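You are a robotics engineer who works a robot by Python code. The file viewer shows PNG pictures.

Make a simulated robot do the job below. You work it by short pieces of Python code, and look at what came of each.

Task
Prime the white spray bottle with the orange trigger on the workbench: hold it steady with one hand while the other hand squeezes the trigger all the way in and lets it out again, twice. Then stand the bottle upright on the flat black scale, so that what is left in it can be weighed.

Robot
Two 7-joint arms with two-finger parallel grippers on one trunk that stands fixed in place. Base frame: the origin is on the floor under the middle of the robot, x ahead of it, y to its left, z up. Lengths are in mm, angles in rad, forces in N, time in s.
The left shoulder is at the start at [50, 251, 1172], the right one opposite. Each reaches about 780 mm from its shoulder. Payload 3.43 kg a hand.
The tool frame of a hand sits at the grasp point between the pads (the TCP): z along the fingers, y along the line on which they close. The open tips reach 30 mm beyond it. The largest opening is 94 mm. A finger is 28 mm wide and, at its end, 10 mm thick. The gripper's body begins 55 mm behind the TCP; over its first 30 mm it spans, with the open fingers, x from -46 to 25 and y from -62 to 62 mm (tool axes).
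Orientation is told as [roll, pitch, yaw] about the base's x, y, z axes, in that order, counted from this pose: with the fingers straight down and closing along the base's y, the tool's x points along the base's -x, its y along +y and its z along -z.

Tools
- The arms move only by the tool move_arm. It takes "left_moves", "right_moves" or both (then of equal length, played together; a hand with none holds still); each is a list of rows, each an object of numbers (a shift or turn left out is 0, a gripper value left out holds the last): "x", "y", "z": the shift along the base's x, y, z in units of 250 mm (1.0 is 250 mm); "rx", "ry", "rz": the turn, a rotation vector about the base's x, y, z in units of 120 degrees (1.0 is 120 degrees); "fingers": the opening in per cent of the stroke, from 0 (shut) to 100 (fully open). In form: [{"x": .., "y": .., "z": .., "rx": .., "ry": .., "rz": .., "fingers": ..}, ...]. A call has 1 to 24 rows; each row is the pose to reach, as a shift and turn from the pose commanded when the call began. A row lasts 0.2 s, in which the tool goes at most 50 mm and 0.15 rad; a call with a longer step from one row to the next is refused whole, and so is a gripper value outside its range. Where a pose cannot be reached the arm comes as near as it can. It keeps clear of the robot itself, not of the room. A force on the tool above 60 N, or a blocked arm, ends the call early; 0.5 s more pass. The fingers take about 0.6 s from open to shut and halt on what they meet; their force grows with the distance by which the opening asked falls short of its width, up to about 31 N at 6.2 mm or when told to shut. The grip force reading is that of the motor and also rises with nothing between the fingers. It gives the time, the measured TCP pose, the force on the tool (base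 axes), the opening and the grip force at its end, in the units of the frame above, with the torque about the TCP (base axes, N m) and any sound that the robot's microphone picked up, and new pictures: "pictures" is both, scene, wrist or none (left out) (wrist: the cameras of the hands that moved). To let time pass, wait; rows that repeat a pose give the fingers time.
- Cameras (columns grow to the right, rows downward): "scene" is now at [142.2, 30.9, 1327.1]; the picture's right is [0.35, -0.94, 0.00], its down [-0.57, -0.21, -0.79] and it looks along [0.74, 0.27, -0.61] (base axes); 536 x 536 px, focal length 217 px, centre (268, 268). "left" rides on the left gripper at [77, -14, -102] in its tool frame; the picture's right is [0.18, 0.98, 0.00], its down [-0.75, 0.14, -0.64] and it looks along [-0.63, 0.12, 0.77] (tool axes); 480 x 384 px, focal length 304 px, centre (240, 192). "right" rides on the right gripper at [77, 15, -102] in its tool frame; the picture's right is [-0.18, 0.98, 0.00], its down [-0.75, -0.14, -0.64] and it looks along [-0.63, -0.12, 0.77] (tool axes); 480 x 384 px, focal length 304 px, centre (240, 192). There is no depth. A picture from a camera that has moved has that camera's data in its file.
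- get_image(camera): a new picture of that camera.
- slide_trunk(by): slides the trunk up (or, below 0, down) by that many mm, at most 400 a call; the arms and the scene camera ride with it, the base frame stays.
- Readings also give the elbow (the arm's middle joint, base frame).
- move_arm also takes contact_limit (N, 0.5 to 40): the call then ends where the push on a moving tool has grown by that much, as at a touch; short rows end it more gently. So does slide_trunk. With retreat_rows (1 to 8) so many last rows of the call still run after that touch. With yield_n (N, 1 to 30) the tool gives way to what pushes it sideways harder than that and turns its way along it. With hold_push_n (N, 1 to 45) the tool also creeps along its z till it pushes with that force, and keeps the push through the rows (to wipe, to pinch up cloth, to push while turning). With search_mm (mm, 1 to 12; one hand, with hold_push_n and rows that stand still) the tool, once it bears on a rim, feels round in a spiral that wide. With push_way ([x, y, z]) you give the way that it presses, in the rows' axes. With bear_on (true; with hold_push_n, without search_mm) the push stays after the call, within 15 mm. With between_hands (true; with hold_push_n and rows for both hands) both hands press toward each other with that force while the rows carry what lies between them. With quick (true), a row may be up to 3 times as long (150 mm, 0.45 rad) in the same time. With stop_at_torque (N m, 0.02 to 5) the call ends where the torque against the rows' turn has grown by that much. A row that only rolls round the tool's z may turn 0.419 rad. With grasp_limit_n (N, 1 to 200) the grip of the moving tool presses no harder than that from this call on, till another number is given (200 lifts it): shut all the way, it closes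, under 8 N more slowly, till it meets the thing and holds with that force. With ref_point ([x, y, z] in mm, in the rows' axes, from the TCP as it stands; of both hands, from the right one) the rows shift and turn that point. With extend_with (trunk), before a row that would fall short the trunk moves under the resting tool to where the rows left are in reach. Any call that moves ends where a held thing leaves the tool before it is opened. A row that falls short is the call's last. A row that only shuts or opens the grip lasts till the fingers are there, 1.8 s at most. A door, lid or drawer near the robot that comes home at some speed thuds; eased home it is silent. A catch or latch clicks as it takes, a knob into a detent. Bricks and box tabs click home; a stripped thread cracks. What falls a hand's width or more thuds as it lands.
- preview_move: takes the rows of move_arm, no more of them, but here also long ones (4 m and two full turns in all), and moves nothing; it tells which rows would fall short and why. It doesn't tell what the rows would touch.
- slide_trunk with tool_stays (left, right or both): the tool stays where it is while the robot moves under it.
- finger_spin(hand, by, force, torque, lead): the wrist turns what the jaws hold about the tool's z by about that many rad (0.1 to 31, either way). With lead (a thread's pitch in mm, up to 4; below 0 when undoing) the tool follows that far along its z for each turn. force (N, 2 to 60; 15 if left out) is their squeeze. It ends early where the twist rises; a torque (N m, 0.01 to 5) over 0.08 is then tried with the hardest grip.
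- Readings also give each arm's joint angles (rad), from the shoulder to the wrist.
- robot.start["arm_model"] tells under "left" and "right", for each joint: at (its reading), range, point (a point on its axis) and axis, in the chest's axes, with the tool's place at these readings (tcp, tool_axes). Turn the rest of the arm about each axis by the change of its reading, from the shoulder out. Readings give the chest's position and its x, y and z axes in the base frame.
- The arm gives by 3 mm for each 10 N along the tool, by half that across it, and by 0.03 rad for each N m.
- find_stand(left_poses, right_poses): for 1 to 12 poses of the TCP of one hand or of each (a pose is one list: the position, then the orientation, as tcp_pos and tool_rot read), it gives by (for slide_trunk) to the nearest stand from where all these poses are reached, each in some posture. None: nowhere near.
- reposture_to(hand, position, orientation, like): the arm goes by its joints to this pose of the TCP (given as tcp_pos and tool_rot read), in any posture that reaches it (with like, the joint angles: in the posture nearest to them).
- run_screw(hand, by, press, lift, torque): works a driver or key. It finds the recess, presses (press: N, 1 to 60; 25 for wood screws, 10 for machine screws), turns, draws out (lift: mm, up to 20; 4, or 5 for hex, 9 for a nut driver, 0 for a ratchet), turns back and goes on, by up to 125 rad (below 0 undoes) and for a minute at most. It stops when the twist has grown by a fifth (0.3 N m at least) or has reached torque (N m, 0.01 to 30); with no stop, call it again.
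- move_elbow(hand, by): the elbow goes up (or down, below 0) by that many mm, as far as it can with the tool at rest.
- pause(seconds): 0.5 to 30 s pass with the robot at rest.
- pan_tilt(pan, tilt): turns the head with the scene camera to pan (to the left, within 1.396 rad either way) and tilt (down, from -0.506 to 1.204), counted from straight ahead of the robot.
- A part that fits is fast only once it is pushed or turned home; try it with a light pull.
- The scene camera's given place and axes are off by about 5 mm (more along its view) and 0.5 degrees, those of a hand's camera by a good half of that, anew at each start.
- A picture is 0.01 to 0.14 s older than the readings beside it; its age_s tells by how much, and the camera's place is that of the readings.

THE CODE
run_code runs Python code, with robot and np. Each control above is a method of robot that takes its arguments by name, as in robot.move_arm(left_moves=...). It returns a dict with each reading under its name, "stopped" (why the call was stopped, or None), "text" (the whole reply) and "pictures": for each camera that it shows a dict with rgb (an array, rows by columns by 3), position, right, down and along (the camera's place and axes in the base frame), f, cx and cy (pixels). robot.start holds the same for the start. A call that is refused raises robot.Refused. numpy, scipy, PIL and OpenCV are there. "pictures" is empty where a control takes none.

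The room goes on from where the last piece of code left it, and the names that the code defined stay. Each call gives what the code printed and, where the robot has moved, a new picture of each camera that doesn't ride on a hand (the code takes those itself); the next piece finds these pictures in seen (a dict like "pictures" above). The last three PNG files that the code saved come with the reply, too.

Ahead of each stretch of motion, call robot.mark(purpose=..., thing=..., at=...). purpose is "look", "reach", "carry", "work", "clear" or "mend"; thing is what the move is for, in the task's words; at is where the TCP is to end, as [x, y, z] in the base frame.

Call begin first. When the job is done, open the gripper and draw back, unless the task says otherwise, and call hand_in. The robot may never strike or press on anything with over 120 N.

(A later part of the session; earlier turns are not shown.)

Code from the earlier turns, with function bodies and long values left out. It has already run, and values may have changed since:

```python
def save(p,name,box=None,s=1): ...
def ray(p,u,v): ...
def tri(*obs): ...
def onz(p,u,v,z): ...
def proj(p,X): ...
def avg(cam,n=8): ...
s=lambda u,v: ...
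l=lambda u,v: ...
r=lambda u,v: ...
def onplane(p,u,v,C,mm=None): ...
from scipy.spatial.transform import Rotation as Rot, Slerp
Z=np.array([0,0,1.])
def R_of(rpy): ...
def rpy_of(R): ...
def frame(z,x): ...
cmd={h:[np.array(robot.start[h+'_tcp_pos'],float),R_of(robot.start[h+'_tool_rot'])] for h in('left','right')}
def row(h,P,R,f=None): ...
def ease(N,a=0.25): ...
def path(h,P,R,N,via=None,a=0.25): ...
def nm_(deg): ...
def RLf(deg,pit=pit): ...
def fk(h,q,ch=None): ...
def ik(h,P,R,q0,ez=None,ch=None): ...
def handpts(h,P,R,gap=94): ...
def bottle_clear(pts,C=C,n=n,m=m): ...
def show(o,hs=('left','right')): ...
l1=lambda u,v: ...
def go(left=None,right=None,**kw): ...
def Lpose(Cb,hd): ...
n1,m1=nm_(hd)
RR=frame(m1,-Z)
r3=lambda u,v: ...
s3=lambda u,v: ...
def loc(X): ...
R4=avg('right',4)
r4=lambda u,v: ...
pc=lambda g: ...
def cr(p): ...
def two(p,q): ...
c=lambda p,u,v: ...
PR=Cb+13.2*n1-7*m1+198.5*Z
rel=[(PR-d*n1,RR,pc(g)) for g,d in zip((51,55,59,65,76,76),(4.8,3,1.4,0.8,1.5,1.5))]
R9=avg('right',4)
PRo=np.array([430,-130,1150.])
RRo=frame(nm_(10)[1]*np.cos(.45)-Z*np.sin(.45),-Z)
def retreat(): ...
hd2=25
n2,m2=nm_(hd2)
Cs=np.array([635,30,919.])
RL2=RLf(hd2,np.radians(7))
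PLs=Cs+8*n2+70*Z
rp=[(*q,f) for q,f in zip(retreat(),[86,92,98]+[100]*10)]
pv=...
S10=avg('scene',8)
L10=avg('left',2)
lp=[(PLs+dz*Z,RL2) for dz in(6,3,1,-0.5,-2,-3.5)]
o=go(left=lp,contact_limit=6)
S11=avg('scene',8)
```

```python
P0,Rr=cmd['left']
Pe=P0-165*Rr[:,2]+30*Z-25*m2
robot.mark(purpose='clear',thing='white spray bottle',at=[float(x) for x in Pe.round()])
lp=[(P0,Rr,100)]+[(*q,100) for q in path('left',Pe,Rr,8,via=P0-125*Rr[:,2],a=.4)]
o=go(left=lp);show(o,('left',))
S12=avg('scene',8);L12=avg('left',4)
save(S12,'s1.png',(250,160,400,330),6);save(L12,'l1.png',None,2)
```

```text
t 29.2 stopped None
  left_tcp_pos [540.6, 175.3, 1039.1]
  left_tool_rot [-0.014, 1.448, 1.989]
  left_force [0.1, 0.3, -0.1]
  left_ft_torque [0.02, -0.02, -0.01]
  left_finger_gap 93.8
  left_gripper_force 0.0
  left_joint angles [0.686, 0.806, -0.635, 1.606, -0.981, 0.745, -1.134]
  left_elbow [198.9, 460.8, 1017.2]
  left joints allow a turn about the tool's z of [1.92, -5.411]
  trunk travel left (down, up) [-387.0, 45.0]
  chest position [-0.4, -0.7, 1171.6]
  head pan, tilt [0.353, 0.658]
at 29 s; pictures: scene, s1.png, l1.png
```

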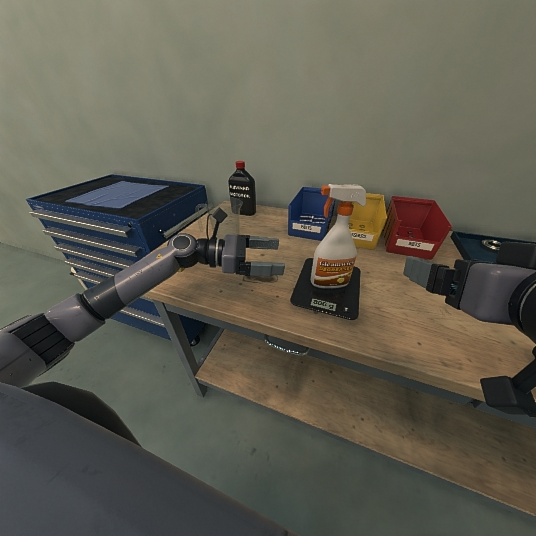

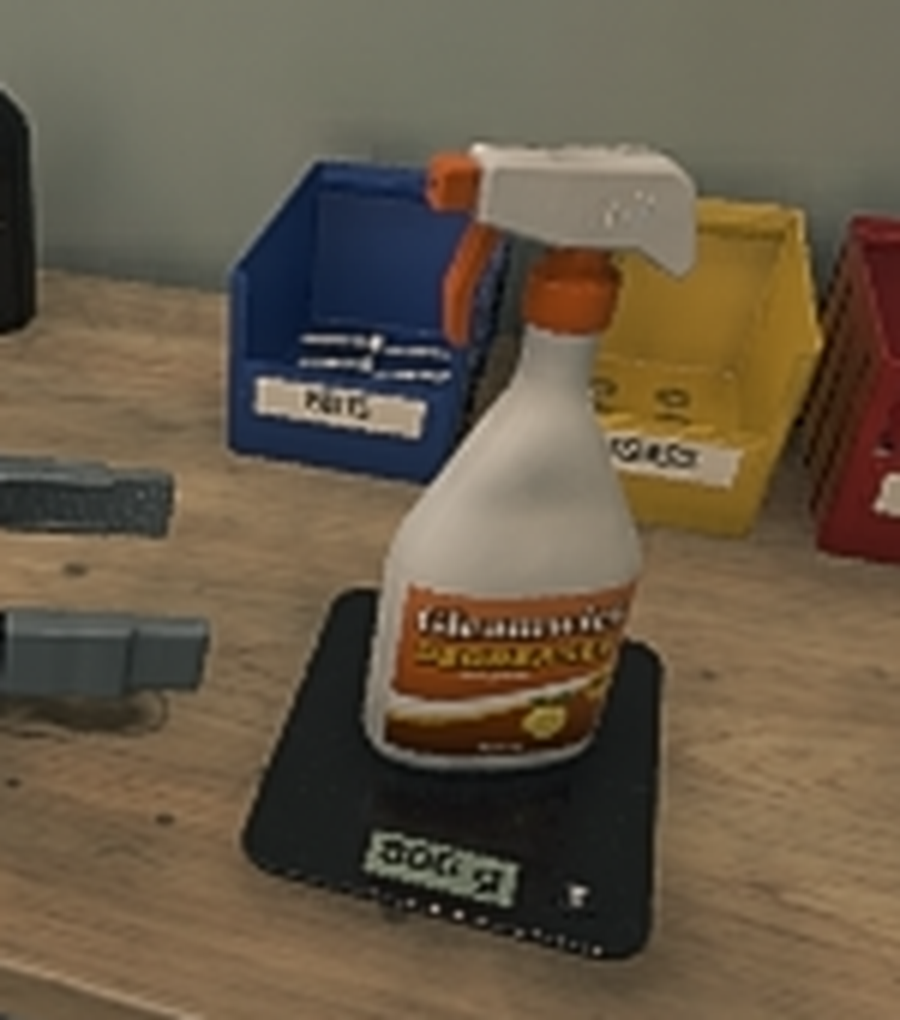

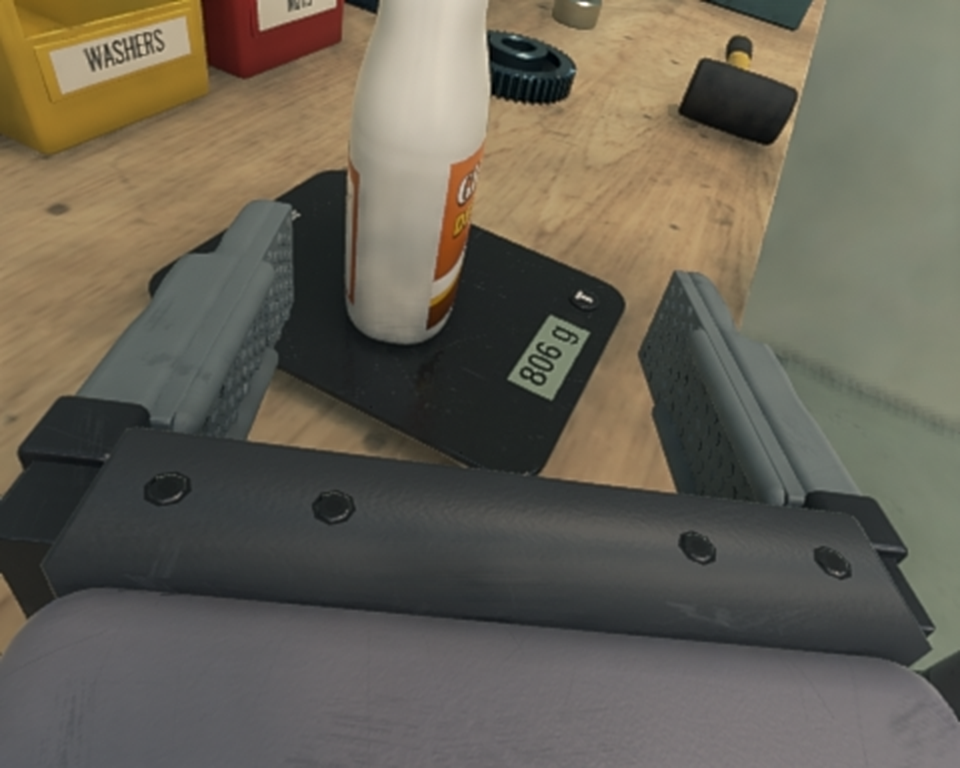

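Request:
hand_in()

```text
Handed in.
```

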